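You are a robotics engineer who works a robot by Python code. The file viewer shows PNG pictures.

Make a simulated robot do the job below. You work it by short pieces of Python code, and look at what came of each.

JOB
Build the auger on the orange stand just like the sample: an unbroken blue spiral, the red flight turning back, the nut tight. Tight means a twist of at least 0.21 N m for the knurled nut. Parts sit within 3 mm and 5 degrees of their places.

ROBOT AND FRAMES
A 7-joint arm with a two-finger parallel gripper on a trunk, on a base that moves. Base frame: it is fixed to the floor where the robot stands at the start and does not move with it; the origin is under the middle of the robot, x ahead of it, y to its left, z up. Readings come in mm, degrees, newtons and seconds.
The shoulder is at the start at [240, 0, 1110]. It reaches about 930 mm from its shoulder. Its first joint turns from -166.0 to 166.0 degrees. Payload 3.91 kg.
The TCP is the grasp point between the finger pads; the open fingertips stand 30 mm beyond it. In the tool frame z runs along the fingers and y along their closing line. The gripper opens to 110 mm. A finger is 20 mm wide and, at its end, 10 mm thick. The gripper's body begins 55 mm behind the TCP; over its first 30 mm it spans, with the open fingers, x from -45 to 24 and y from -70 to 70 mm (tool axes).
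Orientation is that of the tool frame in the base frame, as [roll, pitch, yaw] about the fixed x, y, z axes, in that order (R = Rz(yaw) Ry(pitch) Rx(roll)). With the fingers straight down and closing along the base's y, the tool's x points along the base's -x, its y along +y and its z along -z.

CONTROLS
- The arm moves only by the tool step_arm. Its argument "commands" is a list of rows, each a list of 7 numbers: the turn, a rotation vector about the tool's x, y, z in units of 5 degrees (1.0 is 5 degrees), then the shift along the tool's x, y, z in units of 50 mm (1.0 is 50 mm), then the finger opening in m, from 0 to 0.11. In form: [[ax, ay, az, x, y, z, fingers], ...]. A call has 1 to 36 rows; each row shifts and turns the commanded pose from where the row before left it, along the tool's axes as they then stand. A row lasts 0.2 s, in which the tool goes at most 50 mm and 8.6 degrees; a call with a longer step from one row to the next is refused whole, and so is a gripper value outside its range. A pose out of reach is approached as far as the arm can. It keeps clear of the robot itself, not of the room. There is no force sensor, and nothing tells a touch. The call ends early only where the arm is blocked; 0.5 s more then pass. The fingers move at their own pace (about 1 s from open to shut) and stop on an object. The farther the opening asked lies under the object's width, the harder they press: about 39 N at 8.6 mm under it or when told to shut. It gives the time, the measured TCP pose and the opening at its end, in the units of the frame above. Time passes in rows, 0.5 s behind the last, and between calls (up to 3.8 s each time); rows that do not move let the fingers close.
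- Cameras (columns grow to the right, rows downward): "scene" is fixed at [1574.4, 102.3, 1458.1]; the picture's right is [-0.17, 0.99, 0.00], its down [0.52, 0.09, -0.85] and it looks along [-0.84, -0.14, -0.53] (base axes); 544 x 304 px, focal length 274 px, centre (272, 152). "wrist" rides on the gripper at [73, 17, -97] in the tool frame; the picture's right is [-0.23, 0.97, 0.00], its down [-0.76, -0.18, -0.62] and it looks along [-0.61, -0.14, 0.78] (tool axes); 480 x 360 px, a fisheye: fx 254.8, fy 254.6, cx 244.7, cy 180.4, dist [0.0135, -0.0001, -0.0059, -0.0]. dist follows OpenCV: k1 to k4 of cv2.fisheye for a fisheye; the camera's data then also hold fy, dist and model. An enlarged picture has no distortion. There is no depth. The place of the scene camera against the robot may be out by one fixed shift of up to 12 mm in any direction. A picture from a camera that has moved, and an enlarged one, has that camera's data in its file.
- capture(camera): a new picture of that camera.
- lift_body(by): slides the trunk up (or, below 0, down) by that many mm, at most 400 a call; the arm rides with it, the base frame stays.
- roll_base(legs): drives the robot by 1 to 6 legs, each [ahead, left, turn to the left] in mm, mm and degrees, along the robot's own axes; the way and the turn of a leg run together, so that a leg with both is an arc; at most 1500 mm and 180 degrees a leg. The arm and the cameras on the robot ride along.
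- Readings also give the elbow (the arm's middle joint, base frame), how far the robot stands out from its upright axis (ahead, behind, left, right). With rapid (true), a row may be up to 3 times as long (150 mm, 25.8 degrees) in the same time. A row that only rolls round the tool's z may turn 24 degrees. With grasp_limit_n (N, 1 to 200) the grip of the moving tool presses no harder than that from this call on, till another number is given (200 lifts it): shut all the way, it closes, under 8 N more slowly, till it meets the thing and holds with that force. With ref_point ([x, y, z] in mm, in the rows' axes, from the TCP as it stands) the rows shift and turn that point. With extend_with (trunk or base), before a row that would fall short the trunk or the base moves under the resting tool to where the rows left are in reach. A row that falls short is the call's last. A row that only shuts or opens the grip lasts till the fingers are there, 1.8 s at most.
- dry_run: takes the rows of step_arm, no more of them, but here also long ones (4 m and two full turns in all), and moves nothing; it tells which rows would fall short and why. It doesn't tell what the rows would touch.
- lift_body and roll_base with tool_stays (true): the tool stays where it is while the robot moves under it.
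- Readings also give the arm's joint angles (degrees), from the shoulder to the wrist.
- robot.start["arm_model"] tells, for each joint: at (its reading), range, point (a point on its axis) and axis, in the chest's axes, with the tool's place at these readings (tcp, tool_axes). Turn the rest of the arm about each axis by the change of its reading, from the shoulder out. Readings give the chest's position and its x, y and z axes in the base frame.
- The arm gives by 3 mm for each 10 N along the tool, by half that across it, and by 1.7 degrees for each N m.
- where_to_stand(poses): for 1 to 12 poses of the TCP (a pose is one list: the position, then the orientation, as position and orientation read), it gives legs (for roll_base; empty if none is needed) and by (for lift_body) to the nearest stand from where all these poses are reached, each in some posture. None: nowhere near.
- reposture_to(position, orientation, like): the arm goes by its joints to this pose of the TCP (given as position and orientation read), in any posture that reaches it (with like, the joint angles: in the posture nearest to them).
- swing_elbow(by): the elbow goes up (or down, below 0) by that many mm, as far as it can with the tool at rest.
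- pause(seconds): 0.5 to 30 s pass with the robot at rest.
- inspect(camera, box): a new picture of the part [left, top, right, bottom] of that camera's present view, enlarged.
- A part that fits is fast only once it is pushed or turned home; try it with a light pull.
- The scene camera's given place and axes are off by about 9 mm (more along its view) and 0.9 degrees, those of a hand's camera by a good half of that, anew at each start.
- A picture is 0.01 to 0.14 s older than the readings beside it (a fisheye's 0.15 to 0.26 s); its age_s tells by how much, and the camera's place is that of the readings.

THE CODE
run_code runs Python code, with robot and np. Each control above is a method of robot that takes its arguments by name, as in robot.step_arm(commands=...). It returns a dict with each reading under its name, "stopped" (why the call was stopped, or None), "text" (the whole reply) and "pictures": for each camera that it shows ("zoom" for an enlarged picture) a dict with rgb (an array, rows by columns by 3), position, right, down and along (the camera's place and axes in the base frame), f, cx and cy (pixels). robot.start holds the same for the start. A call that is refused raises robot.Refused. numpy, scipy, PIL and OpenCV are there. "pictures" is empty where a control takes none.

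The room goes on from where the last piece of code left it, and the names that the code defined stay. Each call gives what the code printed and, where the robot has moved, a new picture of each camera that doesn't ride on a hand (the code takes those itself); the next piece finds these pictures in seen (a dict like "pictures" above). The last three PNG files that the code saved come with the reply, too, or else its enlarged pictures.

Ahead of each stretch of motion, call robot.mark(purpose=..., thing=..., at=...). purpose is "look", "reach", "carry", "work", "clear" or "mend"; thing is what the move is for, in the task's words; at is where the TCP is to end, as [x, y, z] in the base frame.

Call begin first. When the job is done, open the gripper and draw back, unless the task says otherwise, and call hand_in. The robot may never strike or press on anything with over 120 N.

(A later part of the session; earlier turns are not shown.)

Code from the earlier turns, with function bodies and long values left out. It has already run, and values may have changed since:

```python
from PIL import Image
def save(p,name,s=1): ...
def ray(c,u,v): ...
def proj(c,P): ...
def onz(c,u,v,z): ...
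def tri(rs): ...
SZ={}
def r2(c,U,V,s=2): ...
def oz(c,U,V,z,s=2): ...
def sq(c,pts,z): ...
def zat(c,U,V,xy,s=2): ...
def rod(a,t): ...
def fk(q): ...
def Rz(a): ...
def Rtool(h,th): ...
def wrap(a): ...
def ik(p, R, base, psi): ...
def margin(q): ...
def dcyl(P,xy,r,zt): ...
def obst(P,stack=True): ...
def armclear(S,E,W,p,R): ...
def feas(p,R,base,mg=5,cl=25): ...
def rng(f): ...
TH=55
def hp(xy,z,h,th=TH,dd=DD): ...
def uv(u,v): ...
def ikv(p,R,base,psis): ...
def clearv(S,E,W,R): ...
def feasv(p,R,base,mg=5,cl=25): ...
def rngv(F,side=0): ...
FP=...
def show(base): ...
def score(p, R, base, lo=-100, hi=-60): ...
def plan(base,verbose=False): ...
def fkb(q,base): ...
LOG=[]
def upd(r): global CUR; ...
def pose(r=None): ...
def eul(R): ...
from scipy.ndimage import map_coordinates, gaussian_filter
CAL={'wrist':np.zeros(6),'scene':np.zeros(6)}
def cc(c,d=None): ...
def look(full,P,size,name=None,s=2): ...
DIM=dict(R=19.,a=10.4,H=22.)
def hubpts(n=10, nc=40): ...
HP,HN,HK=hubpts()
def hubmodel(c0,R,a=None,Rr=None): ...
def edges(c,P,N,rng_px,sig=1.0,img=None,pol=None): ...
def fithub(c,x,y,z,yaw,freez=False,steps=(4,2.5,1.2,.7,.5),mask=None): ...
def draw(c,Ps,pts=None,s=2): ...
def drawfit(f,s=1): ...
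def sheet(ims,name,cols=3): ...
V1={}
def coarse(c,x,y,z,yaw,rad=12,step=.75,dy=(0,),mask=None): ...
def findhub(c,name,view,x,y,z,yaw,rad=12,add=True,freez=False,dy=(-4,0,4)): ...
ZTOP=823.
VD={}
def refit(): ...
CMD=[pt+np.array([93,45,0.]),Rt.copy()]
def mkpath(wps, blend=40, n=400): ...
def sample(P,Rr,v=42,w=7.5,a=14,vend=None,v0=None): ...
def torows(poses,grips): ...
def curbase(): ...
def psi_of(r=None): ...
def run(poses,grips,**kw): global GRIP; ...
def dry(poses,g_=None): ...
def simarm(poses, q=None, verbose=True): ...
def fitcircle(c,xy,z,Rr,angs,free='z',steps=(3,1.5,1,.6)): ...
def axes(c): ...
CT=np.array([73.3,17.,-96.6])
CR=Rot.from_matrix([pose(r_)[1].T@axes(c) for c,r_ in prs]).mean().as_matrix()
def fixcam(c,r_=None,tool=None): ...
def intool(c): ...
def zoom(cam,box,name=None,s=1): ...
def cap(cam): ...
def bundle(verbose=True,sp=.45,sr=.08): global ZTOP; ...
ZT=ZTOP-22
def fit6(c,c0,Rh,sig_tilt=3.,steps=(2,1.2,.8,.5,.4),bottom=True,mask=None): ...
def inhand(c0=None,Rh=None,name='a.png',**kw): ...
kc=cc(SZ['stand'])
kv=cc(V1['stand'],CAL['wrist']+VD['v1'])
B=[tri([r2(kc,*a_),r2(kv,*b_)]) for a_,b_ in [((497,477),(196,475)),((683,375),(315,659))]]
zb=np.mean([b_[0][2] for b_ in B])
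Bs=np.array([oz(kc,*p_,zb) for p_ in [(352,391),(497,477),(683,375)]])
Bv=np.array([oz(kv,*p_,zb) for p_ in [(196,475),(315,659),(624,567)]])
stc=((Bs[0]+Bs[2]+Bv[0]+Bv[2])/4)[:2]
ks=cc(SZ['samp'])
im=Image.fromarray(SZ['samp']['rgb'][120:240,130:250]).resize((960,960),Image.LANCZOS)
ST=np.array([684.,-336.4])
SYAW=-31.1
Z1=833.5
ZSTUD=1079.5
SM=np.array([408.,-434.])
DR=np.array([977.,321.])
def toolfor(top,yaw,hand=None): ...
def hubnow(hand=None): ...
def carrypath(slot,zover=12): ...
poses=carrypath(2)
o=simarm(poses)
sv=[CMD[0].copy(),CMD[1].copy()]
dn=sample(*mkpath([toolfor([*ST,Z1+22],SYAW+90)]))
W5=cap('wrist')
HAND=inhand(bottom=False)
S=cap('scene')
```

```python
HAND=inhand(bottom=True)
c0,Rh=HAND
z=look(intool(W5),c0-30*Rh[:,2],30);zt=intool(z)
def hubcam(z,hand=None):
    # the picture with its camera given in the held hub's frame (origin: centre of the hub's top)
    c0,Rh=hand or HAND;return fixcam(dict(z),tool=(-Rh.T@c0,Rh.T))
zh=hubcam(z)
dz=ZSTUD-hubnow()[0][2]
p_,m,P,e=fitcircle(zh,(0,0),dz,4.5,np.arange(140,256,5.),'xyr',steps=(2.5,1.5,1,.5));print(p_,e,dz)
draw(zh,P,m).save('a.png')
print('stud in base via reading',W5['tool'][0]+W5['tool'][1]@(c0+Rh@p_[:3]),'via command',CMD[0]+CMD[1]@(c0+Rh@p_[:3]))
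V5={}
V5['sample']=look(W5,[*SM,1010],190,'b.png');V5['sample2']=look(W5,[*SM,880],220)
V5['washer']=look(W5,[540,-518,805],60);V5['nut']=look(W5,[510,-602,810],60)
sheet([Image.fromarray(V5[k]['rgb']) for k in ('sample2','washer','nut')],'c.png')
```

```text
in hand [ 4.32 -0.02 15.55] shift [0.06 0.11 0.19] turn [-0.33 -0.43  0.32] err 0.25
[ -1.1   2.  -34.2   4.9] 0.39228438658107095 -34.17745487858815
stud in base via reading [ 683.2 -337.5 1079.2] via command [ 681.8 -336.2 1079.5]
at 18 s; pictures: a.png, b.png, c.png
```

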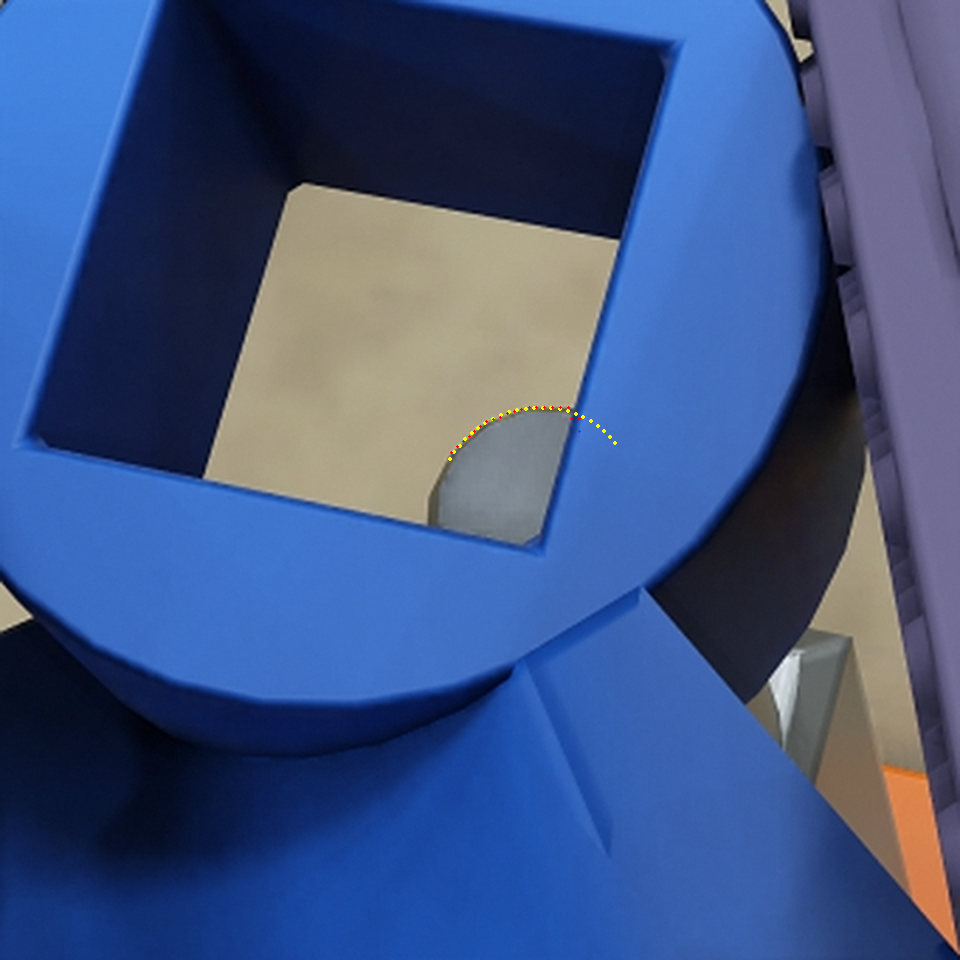

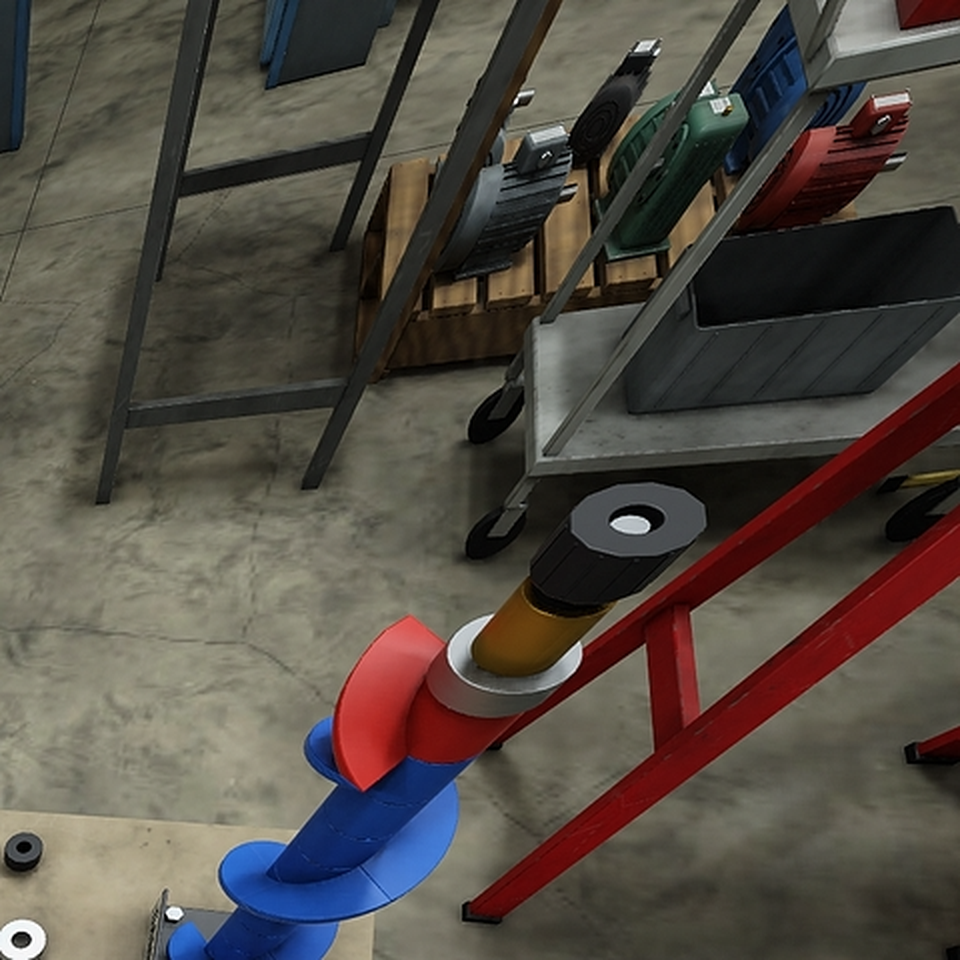

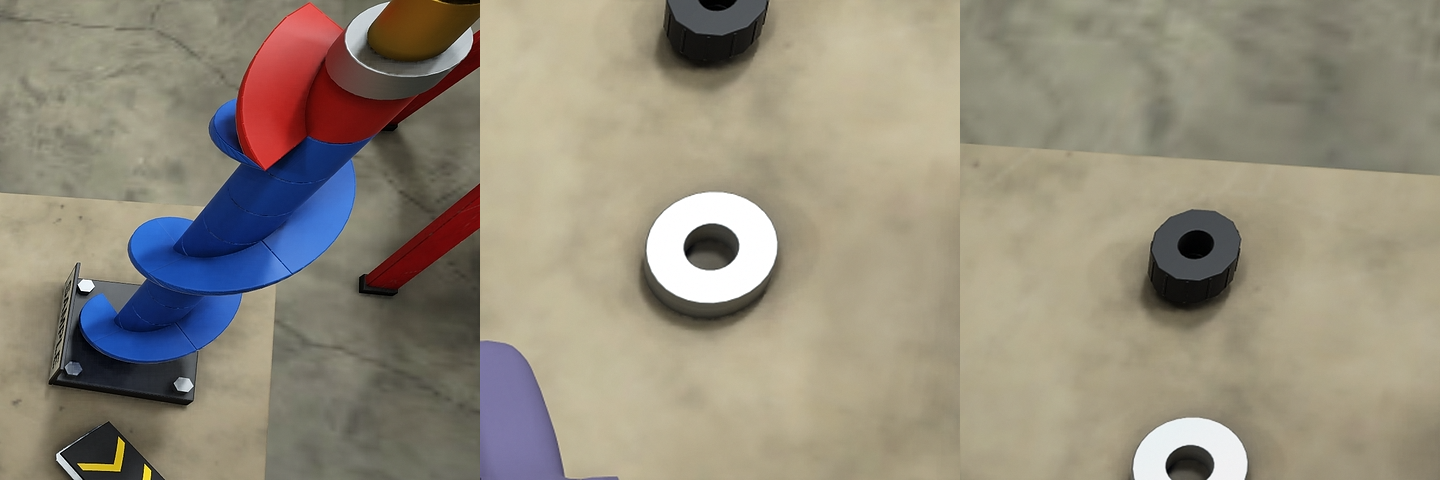

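```python
CMD[0]=CMD[0]+[.95,-1.4,.1]
ST=np.array([683.0,-337.5])
poses=sample(*mkpath([toolfor([*ST,1104],SYAW+90),toolfor([*ST,1057],SYAW+90)],blend=5),v=20,a=8)
r=run(poses,0.0)
W6=cap('wrist');c0,Rh=HAND
z=look(intool(W6),c0+4*Rh[:,2],50,'b.png');zh=hubcam(z)
S=cap('scene');S6=look(S,[*ST,1050],100,'c.png')
```

```text
t 19.2 rows 5 stopped None | pos [ 685.2 -321.4 1061.6] err [-0.02  1.04 -0.78] rot err [-0.01 -0.13  0.02] open 36.6 
  q [-31.3, 102.7, 93.9, 118.9, 59.2, 27.8, 26.1] psi -77.0 elbow [652.7, 199.8, 1232.4] chest z 1156.7
at 19 s; pictures: scene, b.png, c.png
```

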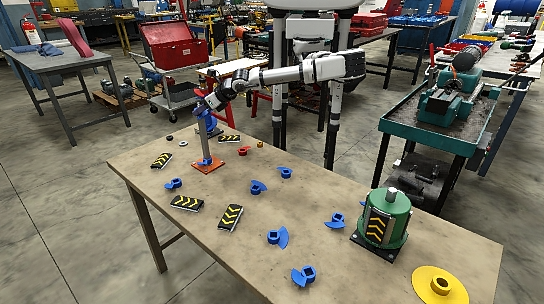

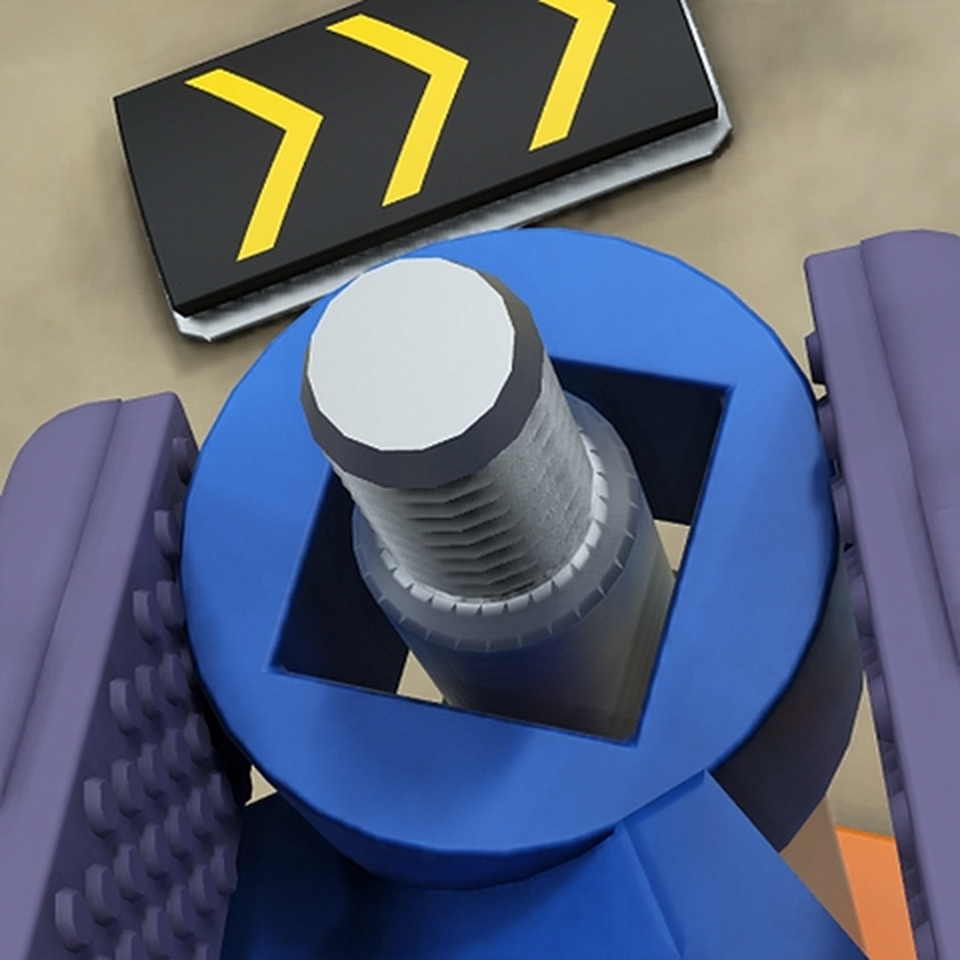

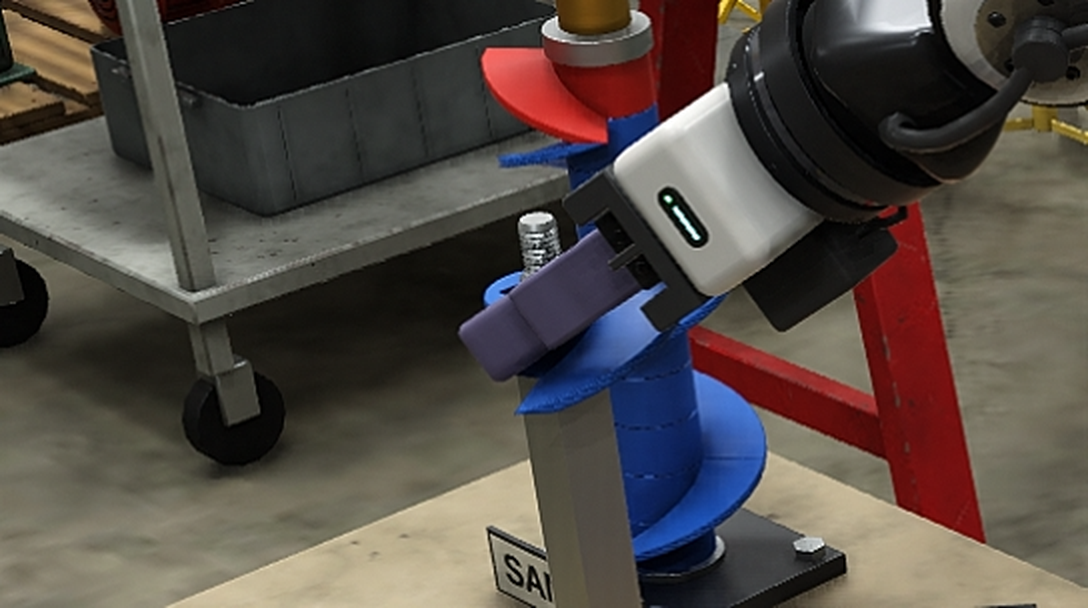

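```python
dz=ZSTUD-hubnow()[0][2]
g0=oz(cc(zh),411,354,dz);print(g0)
p_,m,P,e=fitcircle(zh,g0[:2],dz,4.9,np.arange(0,360,7.5),'xyr',steps=(.5,.4,.3));print(p_.round(2).tolist(),e,dz)
g1=oz(cc(zh),497,518,dz-20.5)
p2,m2,P2,e2=fitcircle(zh,g1[:2],dz-20.5,8,np.r_[np.arange(-100,-60,5.),np.arange(90,135,5.)],'xyr',steps=(.8,.5,.3));print(p2.round(2).tolist(),e2)
print('cam in hub frame',cc(zh)['position'])
im=draw(zh,np.vstack([P,P2,hubmodel(np.zeros(3),np.eye(3))[0]]),np.vstack([m,m2]));im.save('a.png')
# scene check: hub top outline against the shaft
ks=cc(S6);hb,_=hubnow();an=np.arange(-140,-59,5.)
print('scene hub',fitcircle(S6,ST,hb[2],DIM['R'],np.arange(-125,-64,5.),'y')[0])
print('scene stud',fitcircle(S6,ST,ZSTUD,4.9,np.arange(0,360,10.),'yz',steps=(1.5,1,.7))[0])
```

```text
[ 0.6  0.6 22.5]
[0.57, 0.57, 22.5, 4.95] 0.2523938309986889 22.5
[0.02, 0.12, 2.0, 8.11] 0.27507632163329593
cam in hub frame [ 43.9  37.9 119.2]
scene hub [ 683.  -335.4 1057.    18.8]
scene stud [ 683.  -336.7 1079.3    4.9]
at 19 s; pictures: a.png
```

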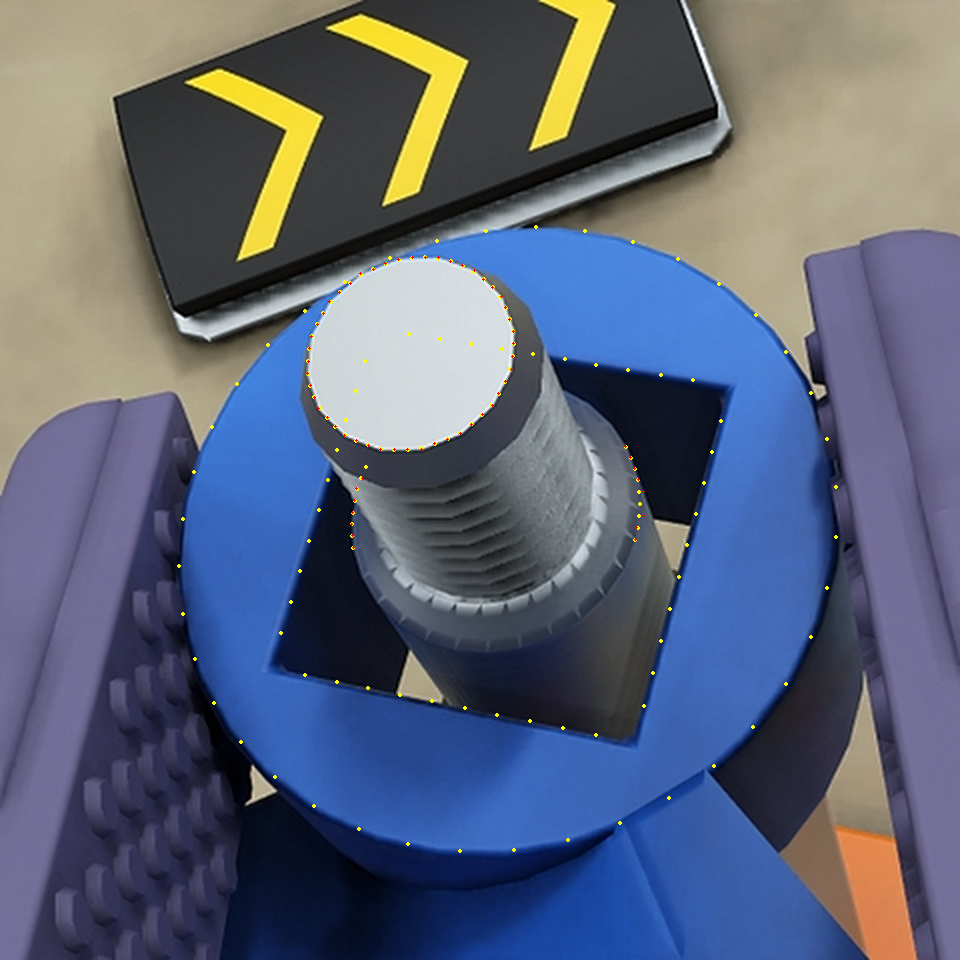

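```python
poses=sample(*mkpath([toolfor([*ST,1026],SYAW+90)]),v=8,a=6)
r=run(poses,0.0)
W7=cap('wrist');c0,Rh=HAND
z=look(intool(W7),c0+4*Rh[:,2],50);zh=hubcam(z)
draw(zh,hubmodel(np.zeros(3),np.eye(3))[0]).save('b.png')
z2=hubcam(look(intool(W7),c0+53*Rh[:,2],30))
dz=ZSTUD-hubnow()[0][2]
p_,m,P,e=fitcircle(z2,(0,0),dz,4.95,np.arange(0,360,7.5),'xyr',steps=(1.5,1,.5,.4,.3));print(p_.round(2).tolist(),e,dz)
draw(z2,P,m,1).save('a.png')
S=cap('scene');S7=look(S,[*ST,1050],100,'c.png')
```

```text
t 20.5 rows 5 stopped None | pos [ 683.7 -320.4 1030.6] err [-1.52  2.04 -0.78] rot err [-0.01 -0.13 -0.08] open 36.6 
  q [-30.6, 101.0, 97.7, 119.1, 61.8, 25.2, 26.8] psi -76.5 elbow [656.5, 199.2, 1219.7] chest z 1156.6
[1.95, 1.52, 53.5, 4.8] 0.32581106422137174 53.5
at 21 s; pictures: scene, b.png, a.png, c.png
```

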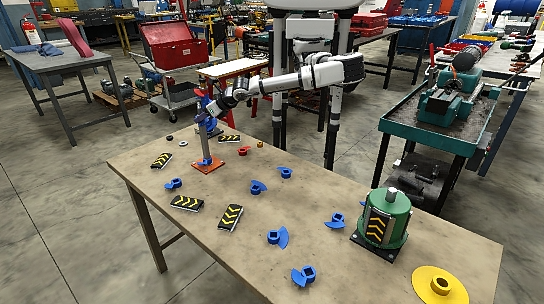

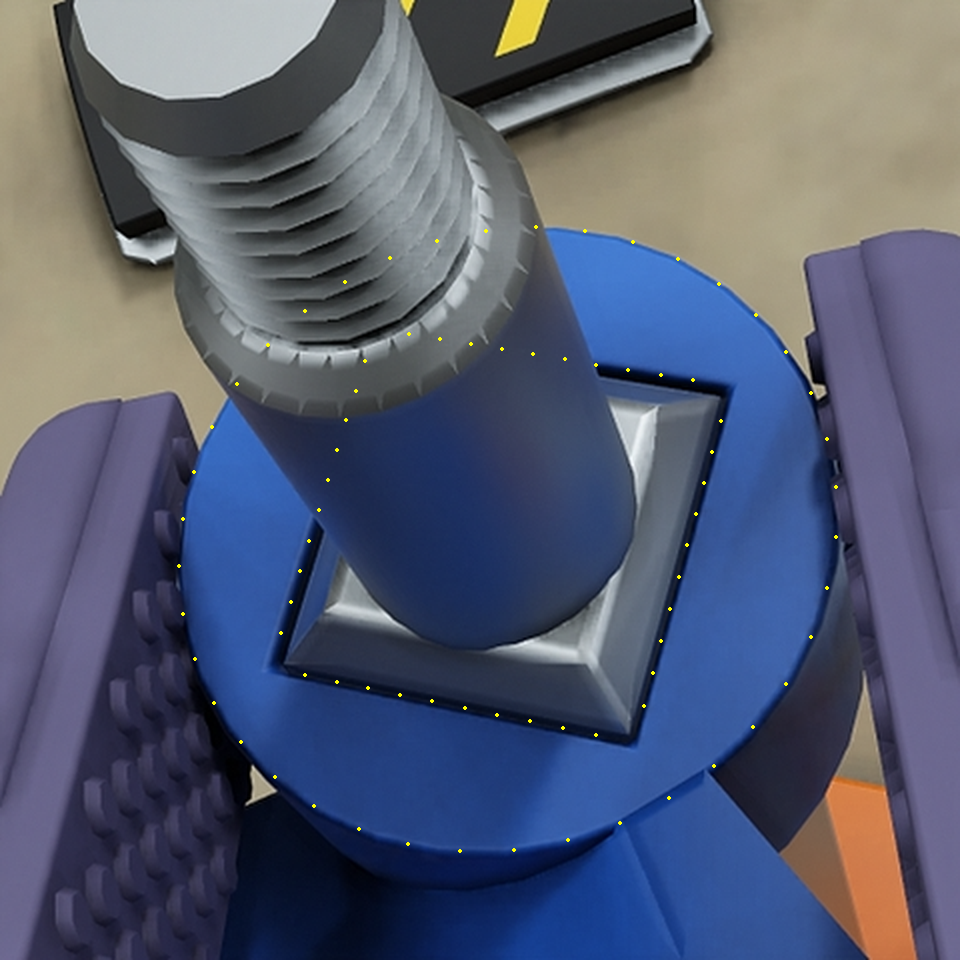

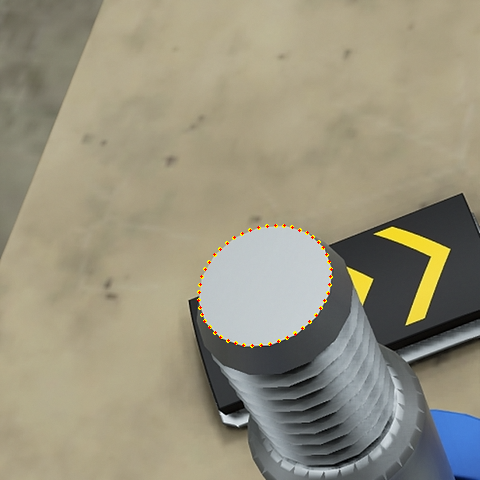

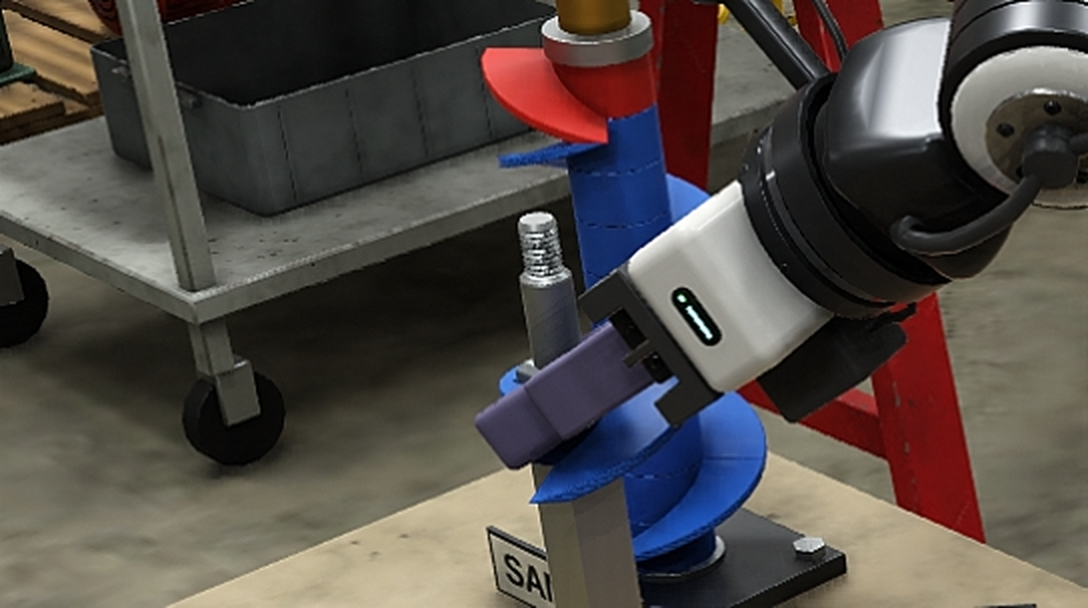

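```python
poses=sample(*mkpath([toolfor([*ST,Z1+22+.3],SYAW+90)]),v=28,a=7,vend=3)
print(dry(poses,0.))
r=run(poses,0.0)
W8=cap('wrist');save(W8,'a.png',2)
S=cap('scene');S8=look(S,[*ST,850],100,'c.png')
c0,Rh=HAND
z=look(intool(W8),c0,60);zh=hubcam(z)
draw(zh,hubmodel(np.zeros(3),np.eye(3))[0]).save('b.png')
```

```text
every row is in reach
t 22.8 rows 10 stopped None | pos [ 684.5 -319.1  862. ] err [-0.72  3.34  0.82] rot err [-0.21 -0.16  0.  ] open 36.6 
  q [-26.3, 86.8, 115.2, 112.0, 72.6, 15.3, 35.2] psi -78.0 elbow [667.7, 176.1, 1121.3] chest z 1156.8
at 23 s; pictures: scene, a.png, c.png, b.png
```

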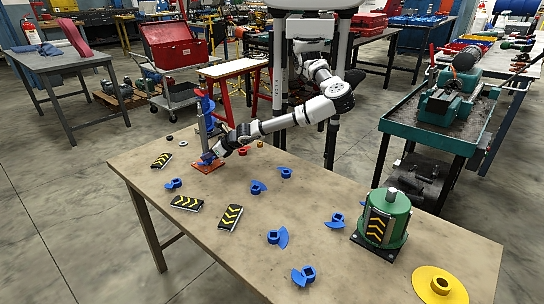

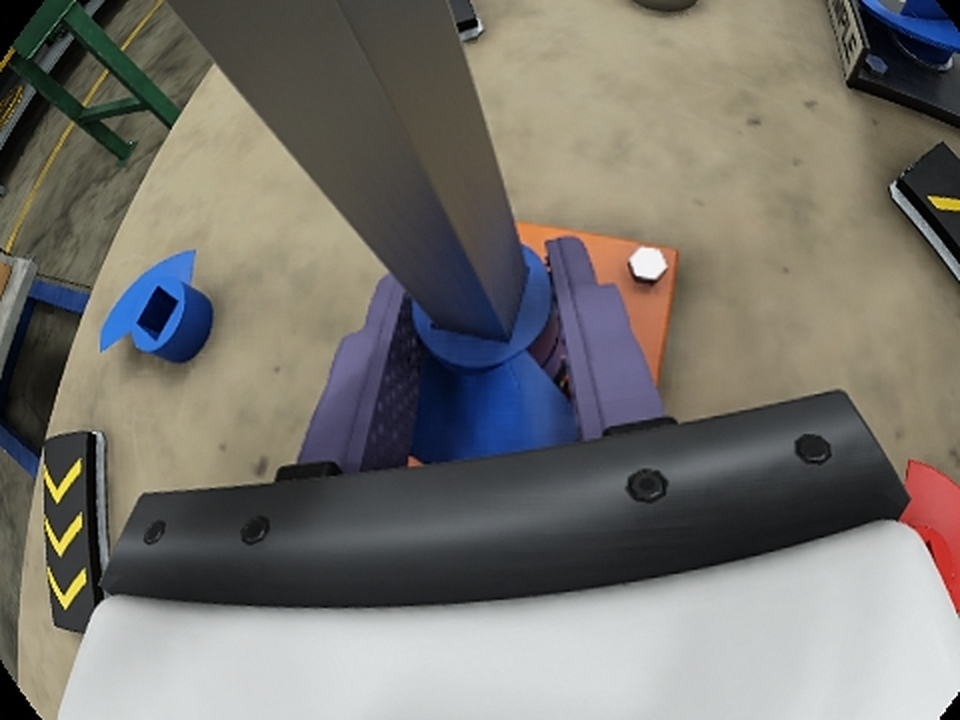

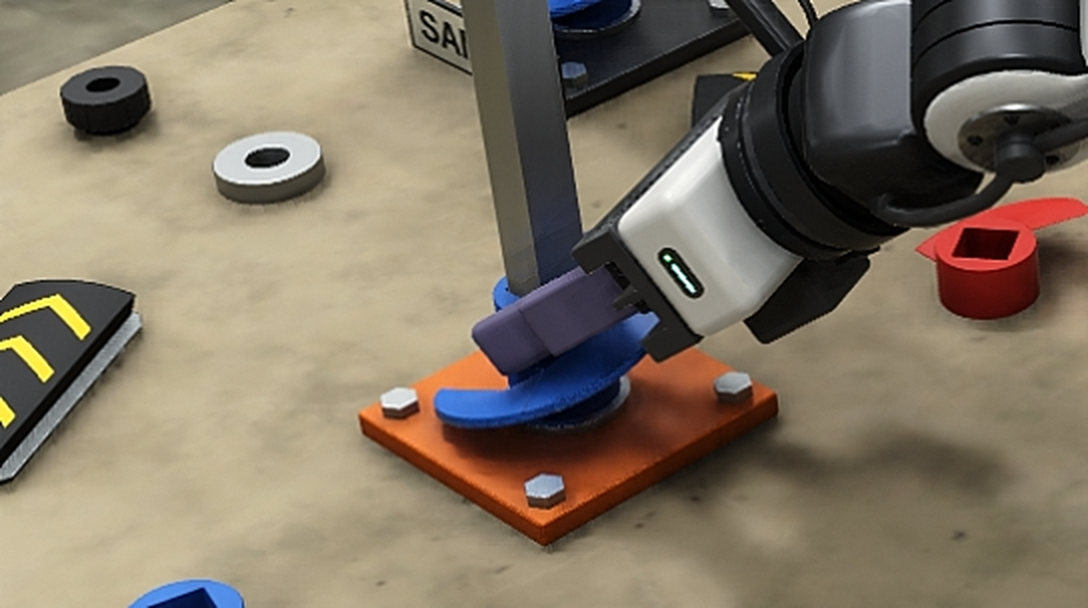

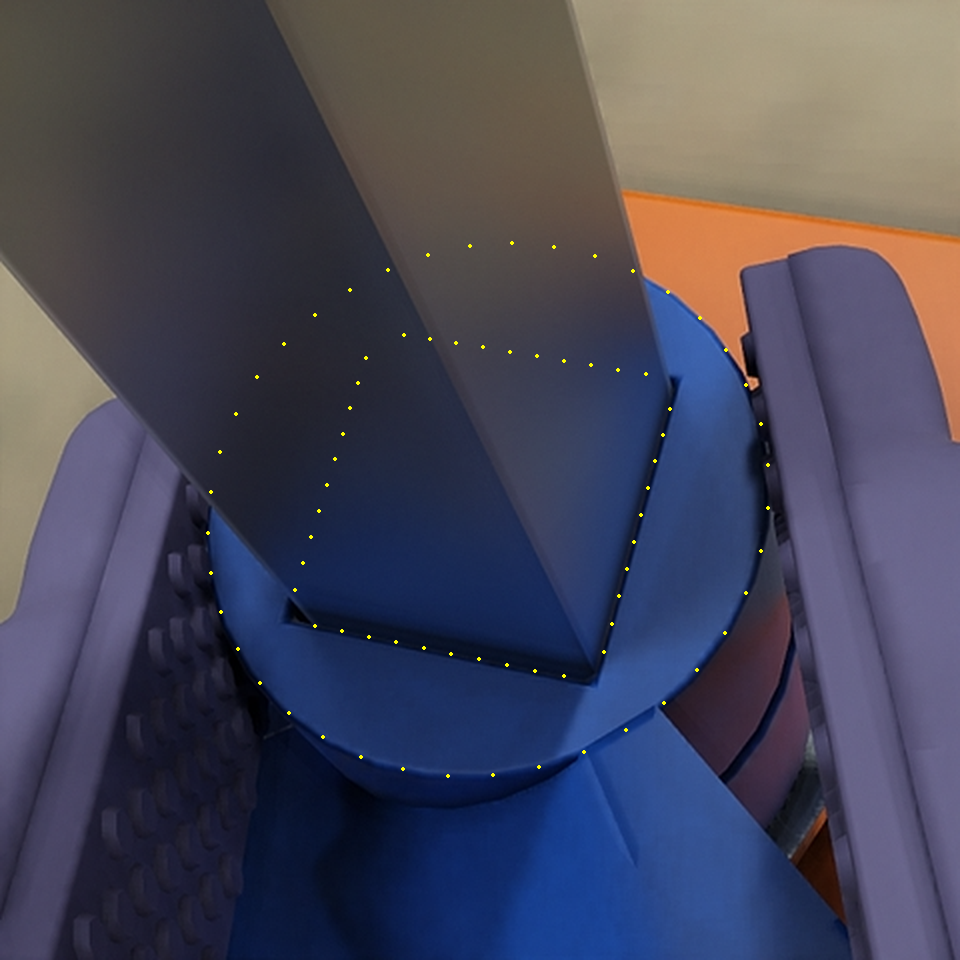

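```python
z=look(W8,[*FP['f1'][:2],815],70)
print('raw cam-derived tool',z['raw'][0]-z['raw'][1]@CR.T@CT,'reading',pose()[0],'cmd',CMD[0])
f=findhub(z,'f1','v8',*FP['f1'][:2],ZTOP,FP['f1'][2],rad=5,dy=(0,),add=False,freez=True);print(f['p'],FP['f1']);drawfit(f).save('a.png')
f=findhub(z,'f1','v8',*FP['f1'][:2],ZTOP,FP['f1'][2],rad=5,dy=(0,),add=False);print(f['p'])
print('hub by reading',z['tool'][0]+z['tool'][1]@HAND[0])
for L in LOG[3:]:
    b_=(94.,45.5,0,L['chest position'][2]);print(L['position'],fkb(np.array(L['joint angles']),b_)[0],L['chest position'],L['robot x, y, heading'],L['chest axes'][0])
```

```text
raw cam-derived tool [ 685.  -319.1  861.6] reading [ 684.5 -319.1  862. ] cmd [ 685.2 -322.4  861.2]
[ 832.4 -403.5  -45.9  819. ] (np.float64(834.1717236146162), np.float64(-405.609762657361), np.float64(-45.66248026939136))
[ 831.7 -403.   -45.8  819.7]
hub by reading [ 682.6 -334.2  856.5]
[748.4, 191.9, 871.2] [748.7 191.6 870.5] [234.0, 45.8, 1155.4] [95.8, 43.9, -0.3] [1.0, 0.0001, -0.0001]
[748.6, 189.1, 826.8] [748.9 189.7 826.1] [233.9, 45.8, 1155.4] [95.8, 43.9, -0.3] [1.0, 0.0001, 0.0]
[687.0, -322.8, 1119.4] [ 686.9 -322.9 1120. ] [232.5, 47.0, 1156.7] [95.8, 43.9, -0.3] [1.0, 0.0001, 0.0]
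[685.2, -321.4, 1061.6] [ 685.4 -321.2 1062.5] [232.5, 47.1, 1156.7] [95.8, 43.9, -0.3] [1.0, 0.0001, 0.0]
[683.7, -320.4, 1030.6] [ 684.8 -321.1 1032. ] [232.5, 47.2, 1156.6] [95.8, 43.9, -0.3] [1.0, 0.0001, 0.0]
[684.5, -319.1, 862.0] [ 685.4 -321.2  862.9] [232.3, 47.4, 1156.8] [95.8, 43.9, -0.3] [1.0, 0.0001, 0.0003]
at 23 s; pictures: a.png
```

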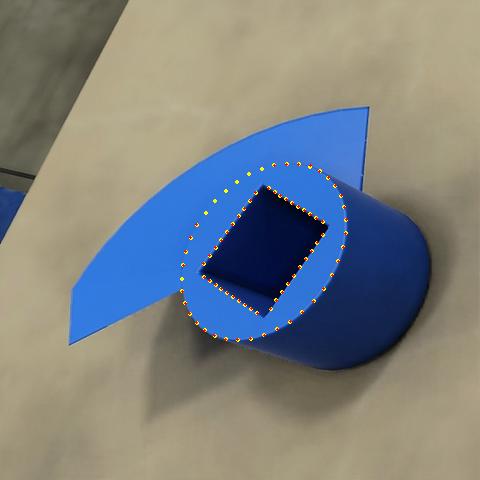

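```python
def fixcam(c,r_=None,tool=None):
    if 'raw' not in c: c['raw']=(np.array(c['position']),axes(c))
    if tool is None: tool=(CMD[0].copy(),CMD[1].copy())
    c['tool']=tool;c['position']=tool[0]+tool[1]@CT;c['right'],c['down'],c['along']=(tool[1]@CR).T;return c
OFFS=np.array([-.7,-1.0])
mask=np.zeros(120,bool)
Pm,_=hubmodel(np.zeros(3),np.eye(3));ang=np.degrees(np.arctan2(Pm[:,1],Pm[:,0]))
mask[:80]=np.where(HK==0,np.abs(wrap(ang-45))<88,np.abs(wrap(ang-41))<100)
hb=inhand(mask=mask,bottom=False,sig_tilt=.01,steps=(1,.6,.4))
robot.mark(purpose='clear',thing='blue flight',at=(CMD[0]-60*CMD[1][:,2]).tolist())
r=run([tuple(CMD)],0.056)
ha=inhand(*hb,mask=mask,bottom=False,sig_tilt=.01,steps=(1.5,1,.6,.4))
```

```text
in hand [ 3.28 -0.1  16.48] shift [-0.12 -0.13 -1.39] turn [ 0.   -0.   -0.16] err 0.23
t 23.6 rows 1 stopped None | pos [ 685.8 -319.2  860.5] err [ 0.58  3.24 -0.68] rot err [ 0.1  -0.09  0.04] open 55.8 
  q [-26.2, 86.9, 115.4, 111.9, 72.6, 15.4, 35.0] psi -78.0 elbow [668.8, 173.6, 1120.0] chest z 1156.6
in hand [ 5.35  0.24 14.97] shift [-0.08  0.33  2.57] turn [ 0. -0. -0.] err 0.4
at 24 s; pictures: scene, a.png
```

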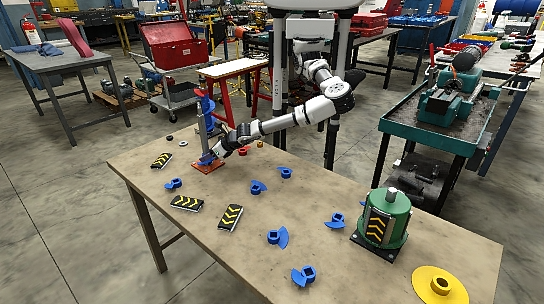

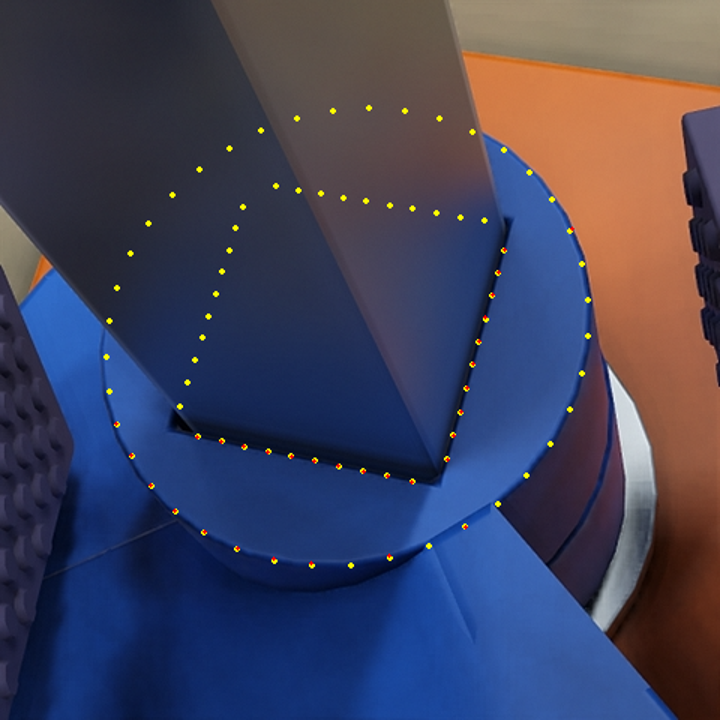

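```python
def grasp_pose(k,dl,hc,dd=20):
    x,y,b=FP[k];return hp((x+OFFS[0],y+OFFS[1]),ZT+hc,wrap(b+dl),TH,dd)
def handpts(g=0.056):
    P=[]
    for s in (-1,1):
        for z_ in np.arange(-55,31,8.5):
            for x_ in (-10,10):
                for y_ in (g*500,g*500+(10 if z_>8 else 16)): P.append([x_,s*y_,z_])
    for z_ in (-48,-70,-85,-110):
        for x_ in (-27,0,27):
            for y_ in np.linspace(-70,70,9): P.append([x_,y_,z_])
    for z_ in (-75,-95,-120):
        for y_ in (-20,0,20): P.append([-46,y_,z_])
    for a_ in range(0,360,30):
        for z_ in (-125,-150): P.append([43*np.cos(np.radians(a_)),43*np.sin(np.radians(a_)),z_])
    for d_ in np.array(np.meshgrid([-14,14],[-14,14],[-14,14])).reshape(3,-1).T: P.append(CT+CR@(d_+[0,0,-12]))
    return np.array(P)
LEFT={'f1','f2','f3','f5','f6','f7','f8','red'};NSTACK=2
def handclear(poses,g,skip=(),shaft=True):
    out={}
    P=np.vstack([p_+handpts(g)@R_.T for p_,R_ in poses])
    if shaft: out['shaft']=dcyl(P,ST,14,1080).min()
    out['sample']=dcyl(P,SM,46,1085).min();out['drum']=min(dcyl(P,DR,82,955).min(),dcyl(P,DR,15,992).min(),dcyl(P,DR,95,ZT+20).min());out['table']=P[:,2].min()-ZT
    for k in LEFT:
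        if k not in skip: out[k]=dcyl(P,FP[k][:2],45,ZTOP).min()
    return {k:round(float(v)) for k,v in out.items() if v<40}
def pickpath(k,dl,hc,dd=20,back=60,via=None,up=45):
    pg,Rg=grasp_pose(k,dl,hc,dd)
    wps=[(CMD[0]-back*CMD[1][:,2],CMD[1])]+(via or [])+[(pg+[0,0,up+15],Rg),(pg+[0,0,up-20],Rg),(pg,Rg)]
    return sample(*mkpath(wps,blend=28),vend=3)
def preview(k,dl,hc,slot,dd=20,**kw):
    global HAND
    ps=pickpath(k,dl,hc,dd,**kw);print('pick rows',len(ps),dry(ps),handclear(ps,.056,skip=(k,)));o=simarm(ps)
    sv=[CMD[0].copy(),CMD[1].copy()];hs=HAND;CMD[:]=ps[-1]
    HAND=(CMD[1].T@(np.array([*(np.array(FP[k][:2])+OFFS),ZTOP])-CMD[0]),CMD[1].T@Rz(FP[k][2]))
    c_=carrypath(slot);print('carry rows',len(c_),handclear(c_,.037,skip=(k,)));o2=simarm(c_,o[-1][0]);CMD[:]=c_[-1]
    dn=sample(*mkpath([toolfor([*ST,Z1+22*(slot-1)],SYAW+90*(slot-1))]));print('down',handclear(dn,.037,skip=(k,)));o3=simarm(dn,o2[-1][0])
    CMD[:]=sv;HAND=hs
    al=ps[1::2]+[ps[-1]]+c_[1::2]+[c_[-1]]+dn[1::2]+[dn[-1]];print('all:',dry(al[-36:]) if len(al)<=36 else dry(al[::2]+[al[-1]]))
    return ps
def carrypath(slot,lift=70,via=None):
    p0_,y0=hubnow();y1=y0+wrap(SYAW+90*(slot-1)-y0);top=np.array([*ST,ZSTUD+22+14])
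    d_=top[:2]-p0_[:2];L=np.linalg.norm(d_);u=d_/L
    wps=[(CMD[0]+[0,0,lift],CMD[1])]+(via or [])+[toolfor([*(top[:2]-u*100),top[2]+14],y0+(y1-y0)*.9),toolfor(top+[0,0,8],y1),toolfor(top-[0,0,8],y1),toolfor([*ST,1086],y1)]
    return sample(*mkpath(wps,blend=16),vend=3)
ps=preview('f3',57,21.3,3,dd=21.5)
```

```text
pick rows 13 every row is in reach {'shaft': 14, 'table': 8}
sim end q [-73.9  74.5 110.1 106.5  53.6  62.4  88.1] psi [-79, -80, -82, -85, -87, -89, -90, -91, -91, -91, -91, -91, -91] min margin 28.1 min clear 66.1
carry rows 16 {'shaft': 5, 'table': 19}
sim end q [-8.8 93.7 85.7 78.3 32.6 88.2 82.7] psi [-91, -91, -91, -91, -91, -91, -91, -91, -91, -91, -91, -91, -91, -91, -91, -91] min margin 25.2 min clear 77.1
down {'shaft': 5}
sim end q [-7.4 78.2 97.7 73.7 43.4 80.8 96.5] psi [-91, -91, -91, -91, -91, -91, -91, -91] min margin 27.2 min clear 68.2
all: every row is in reach
at 24 s; pictures: scene
```

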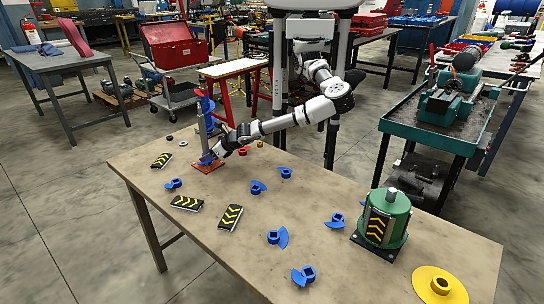

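```python
def atgrasp(k):
    global HAND
    c0=CMD[1].T@(np.array([*(np.array(FP[k][:2])+OFFS),ZTOP+1.4])-CMD[0]);Rh=CMD[1].T@Rz(FP[k][2])
    HAND=inhand(c0,Rh,steps=(3,2,1.2,.8,.5,.4))
    print('hub seen at',hubnow(),'tool-frame top',HAND[0])
robot.mark(purpose='reach',thing='blue flight',at=ps[-1][0].tolist())
r=run(ps,0.056)
atgrasp('f3');S=cap('scene');_=look(S,[*FP['f3'][:2],830],100,'c.png')
```

```text
t 26.7 rows 13 stopped None | pos [711.9  19.6 831.7] err [-0.66  1.45  0.36] rot err [ 0.04  0.17 -0.01] open 55.8 
  q [-73.9, 75.4, 110.7, 106.5, 52.6, 62.1, 88.8] psi -90.0 elbow [461.5, 368.4, 1052.7] chest z 1156.6
in hand [ 1.83  0.15 21.72] shift [ 0.8   0.95 -0.72] turn [0.66 0.35 0.12] err 0.33
hub seen at (array([707.9,  -0.1, 820.4]), np.float64(-160.71454658084596)) tool-frame top [ 1.8  0.1 21.7]
at 27 s; pictures: scene, a.png, c.png
```

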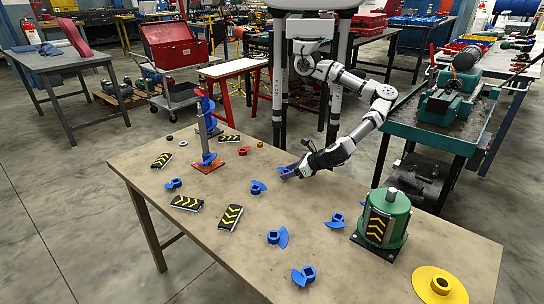

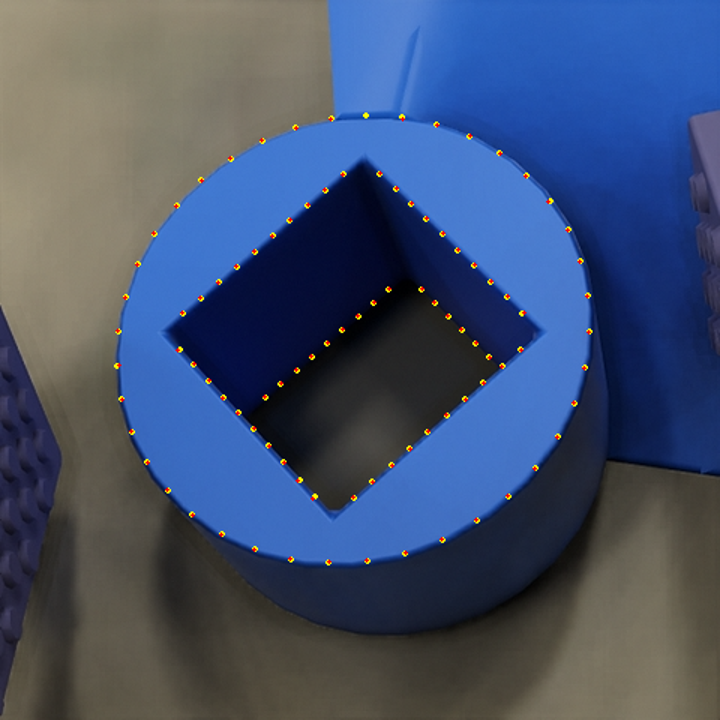

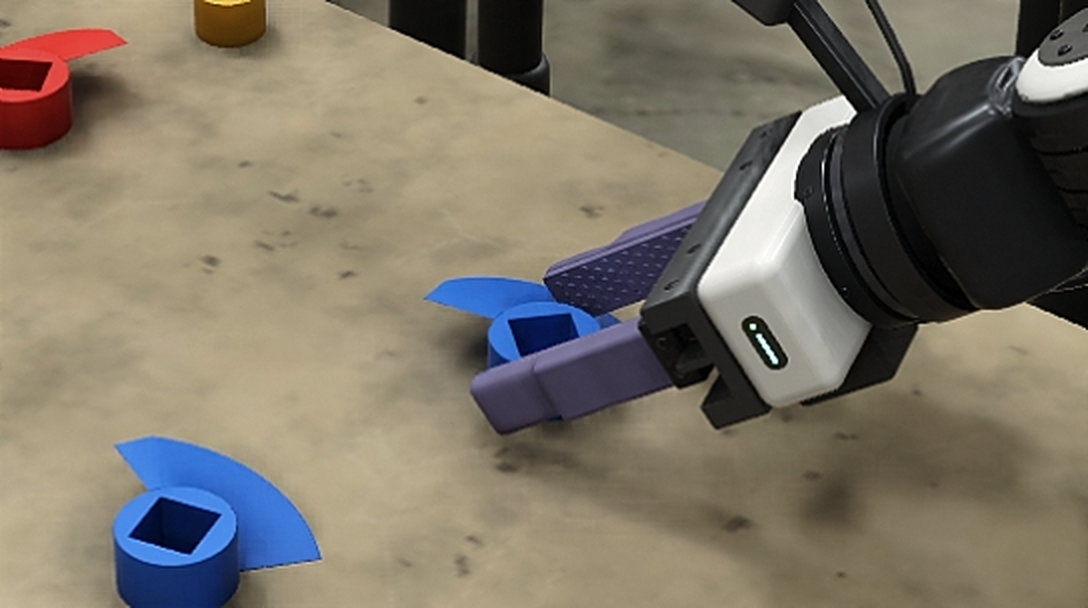

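```python
def close_and_check():
    global HAND
    r=run([tuple(CMD)],0.0);old=HAND;HAND=inhand()
    tilt=np.degrees(np.arccos((CMD[1]@HAND[1])[2,2]))
    print('tilt',round(tilt,2));return 35<r['opening']<38.5 and tilt<2.5 and np.linalg.norm(HAND[0]-old[0])<3
ZEFF=1078.2
def seestud(name='a.png'):
    c0,Rh=HAND;W=cap('wrist');dz=ZEFF-hubnow()[0][2]
    zh=hubcam(look(intool(W),c0+dz*Rh[:,2],40))
    # bright disc search
    k=cc(zh);im=gaussian_filter(zh['rgb'].astype(float).min(2),1.5);an=np.radians(np.arange(0,360,15.));N=np.stack([np.cos(an),np.sin(an),0*an],1);best=(-1e9,)
    for gx in np.arange(-4,4.1,.4):
        for gy in np.arange(-4,4.1,.4):
            u1=proj(k,[gx,gy,dz]+4.6*N);u2=proj(k,[gx,gy,dz]+5.3*N)
            s=np.abs(np.clip(map_coordinates(im,u1.T[::-1],order=1)-map_coordinates(im,u2.T[::-1],order=1),-40,40).sum())
            if s>best[0]: best=(s,gx,gy)
    p_,m,P,e=fitcircle(zh,best[1:],dz,4.95,np.arange(0,360,7.5),'xy',steps=(.5,.4,.3))
    draw(zh,np.vstack([P,hubmodel(np.zeros(3),np.eye(3))[0]]),m).resize((720,720)).save(name)
    s=CMD[0]+CMD[1]@(c0+Rh@p_[:3]);print('stud in hub frame',p_.round(2).tolist(),'err',round(e,2),'-> shaft',s.round(2).tolist());return s[:2]
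def carry(slot,k,thing='blue flight',**kw):
    global HAND
    c_=carrypath(slot,**kw);t=dry(c_,0.);print(t);assert t.startswith('every');o=simarm(c_);assert min(x[2] for x in o)>3 and min(x[3] for x in o)>15
    robot.mark(purpose='carry',thing=thing,at=toolfor([*ST,Z1+22*(slot-1)],SYAW+90*(slot-1))[0].tolist())
    run(c_,0.0);LEFT.discard(k)
    s=seestud('b.png');S=cap('scene');look(S,[*ST,1060],100,'c.png');return s
if close_and_check(): sxy=carry(3,'f3')
```

```text
t 28.1 rows 1 stopped None | pos [711.9  19.6 831.7] err [-0.66  1.45  0.36] rot err [ 0.05  0.22 -0.19] open 37.0 
  q [-73.9, 75.4, 110.7, 106.5, 52.6, 62.1, 88.8] psi -90.0 elbow [461.5, 368.4, 1052.7] chest z 1156.6
in hand [ 1.78 -0.01 21.37] shift [-0.31 -0.18  0.15] turn [0.03 0.01 0.17] err 0.35
tilt 0.78
every row is in reach
sim end q [-8.5 94.4 86.5 77.7 32.1 88.7 82.9] psi [-90, -90, -90, -90, -90, -90, -90, -90, -90, -90, -90, -90, -90, -90, -90, -90] min margin 24.7 min clear 77.1
t 31.8 rows 16 stopped None | pos [ 699.3 -327.1 1097.9] err [-0.39  2.53  0.97] rot err [ 0.15 -0.26 -0.1 ] open 36.5 
  q [-9.0, 93.7, 85.6, 78.7, 33.2, 89.0, 82.1] psi -91.0 elbow [695.9, 67.6, 1181.7] chest z 1157.9
stud in hub frame [0.42, 0.82, -7.8, 4.95] err 0.82 -> shaft [682.21, -337.99, 1078.2]
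at 32 s; pictures: scene, a.png, b.png, c.png
```

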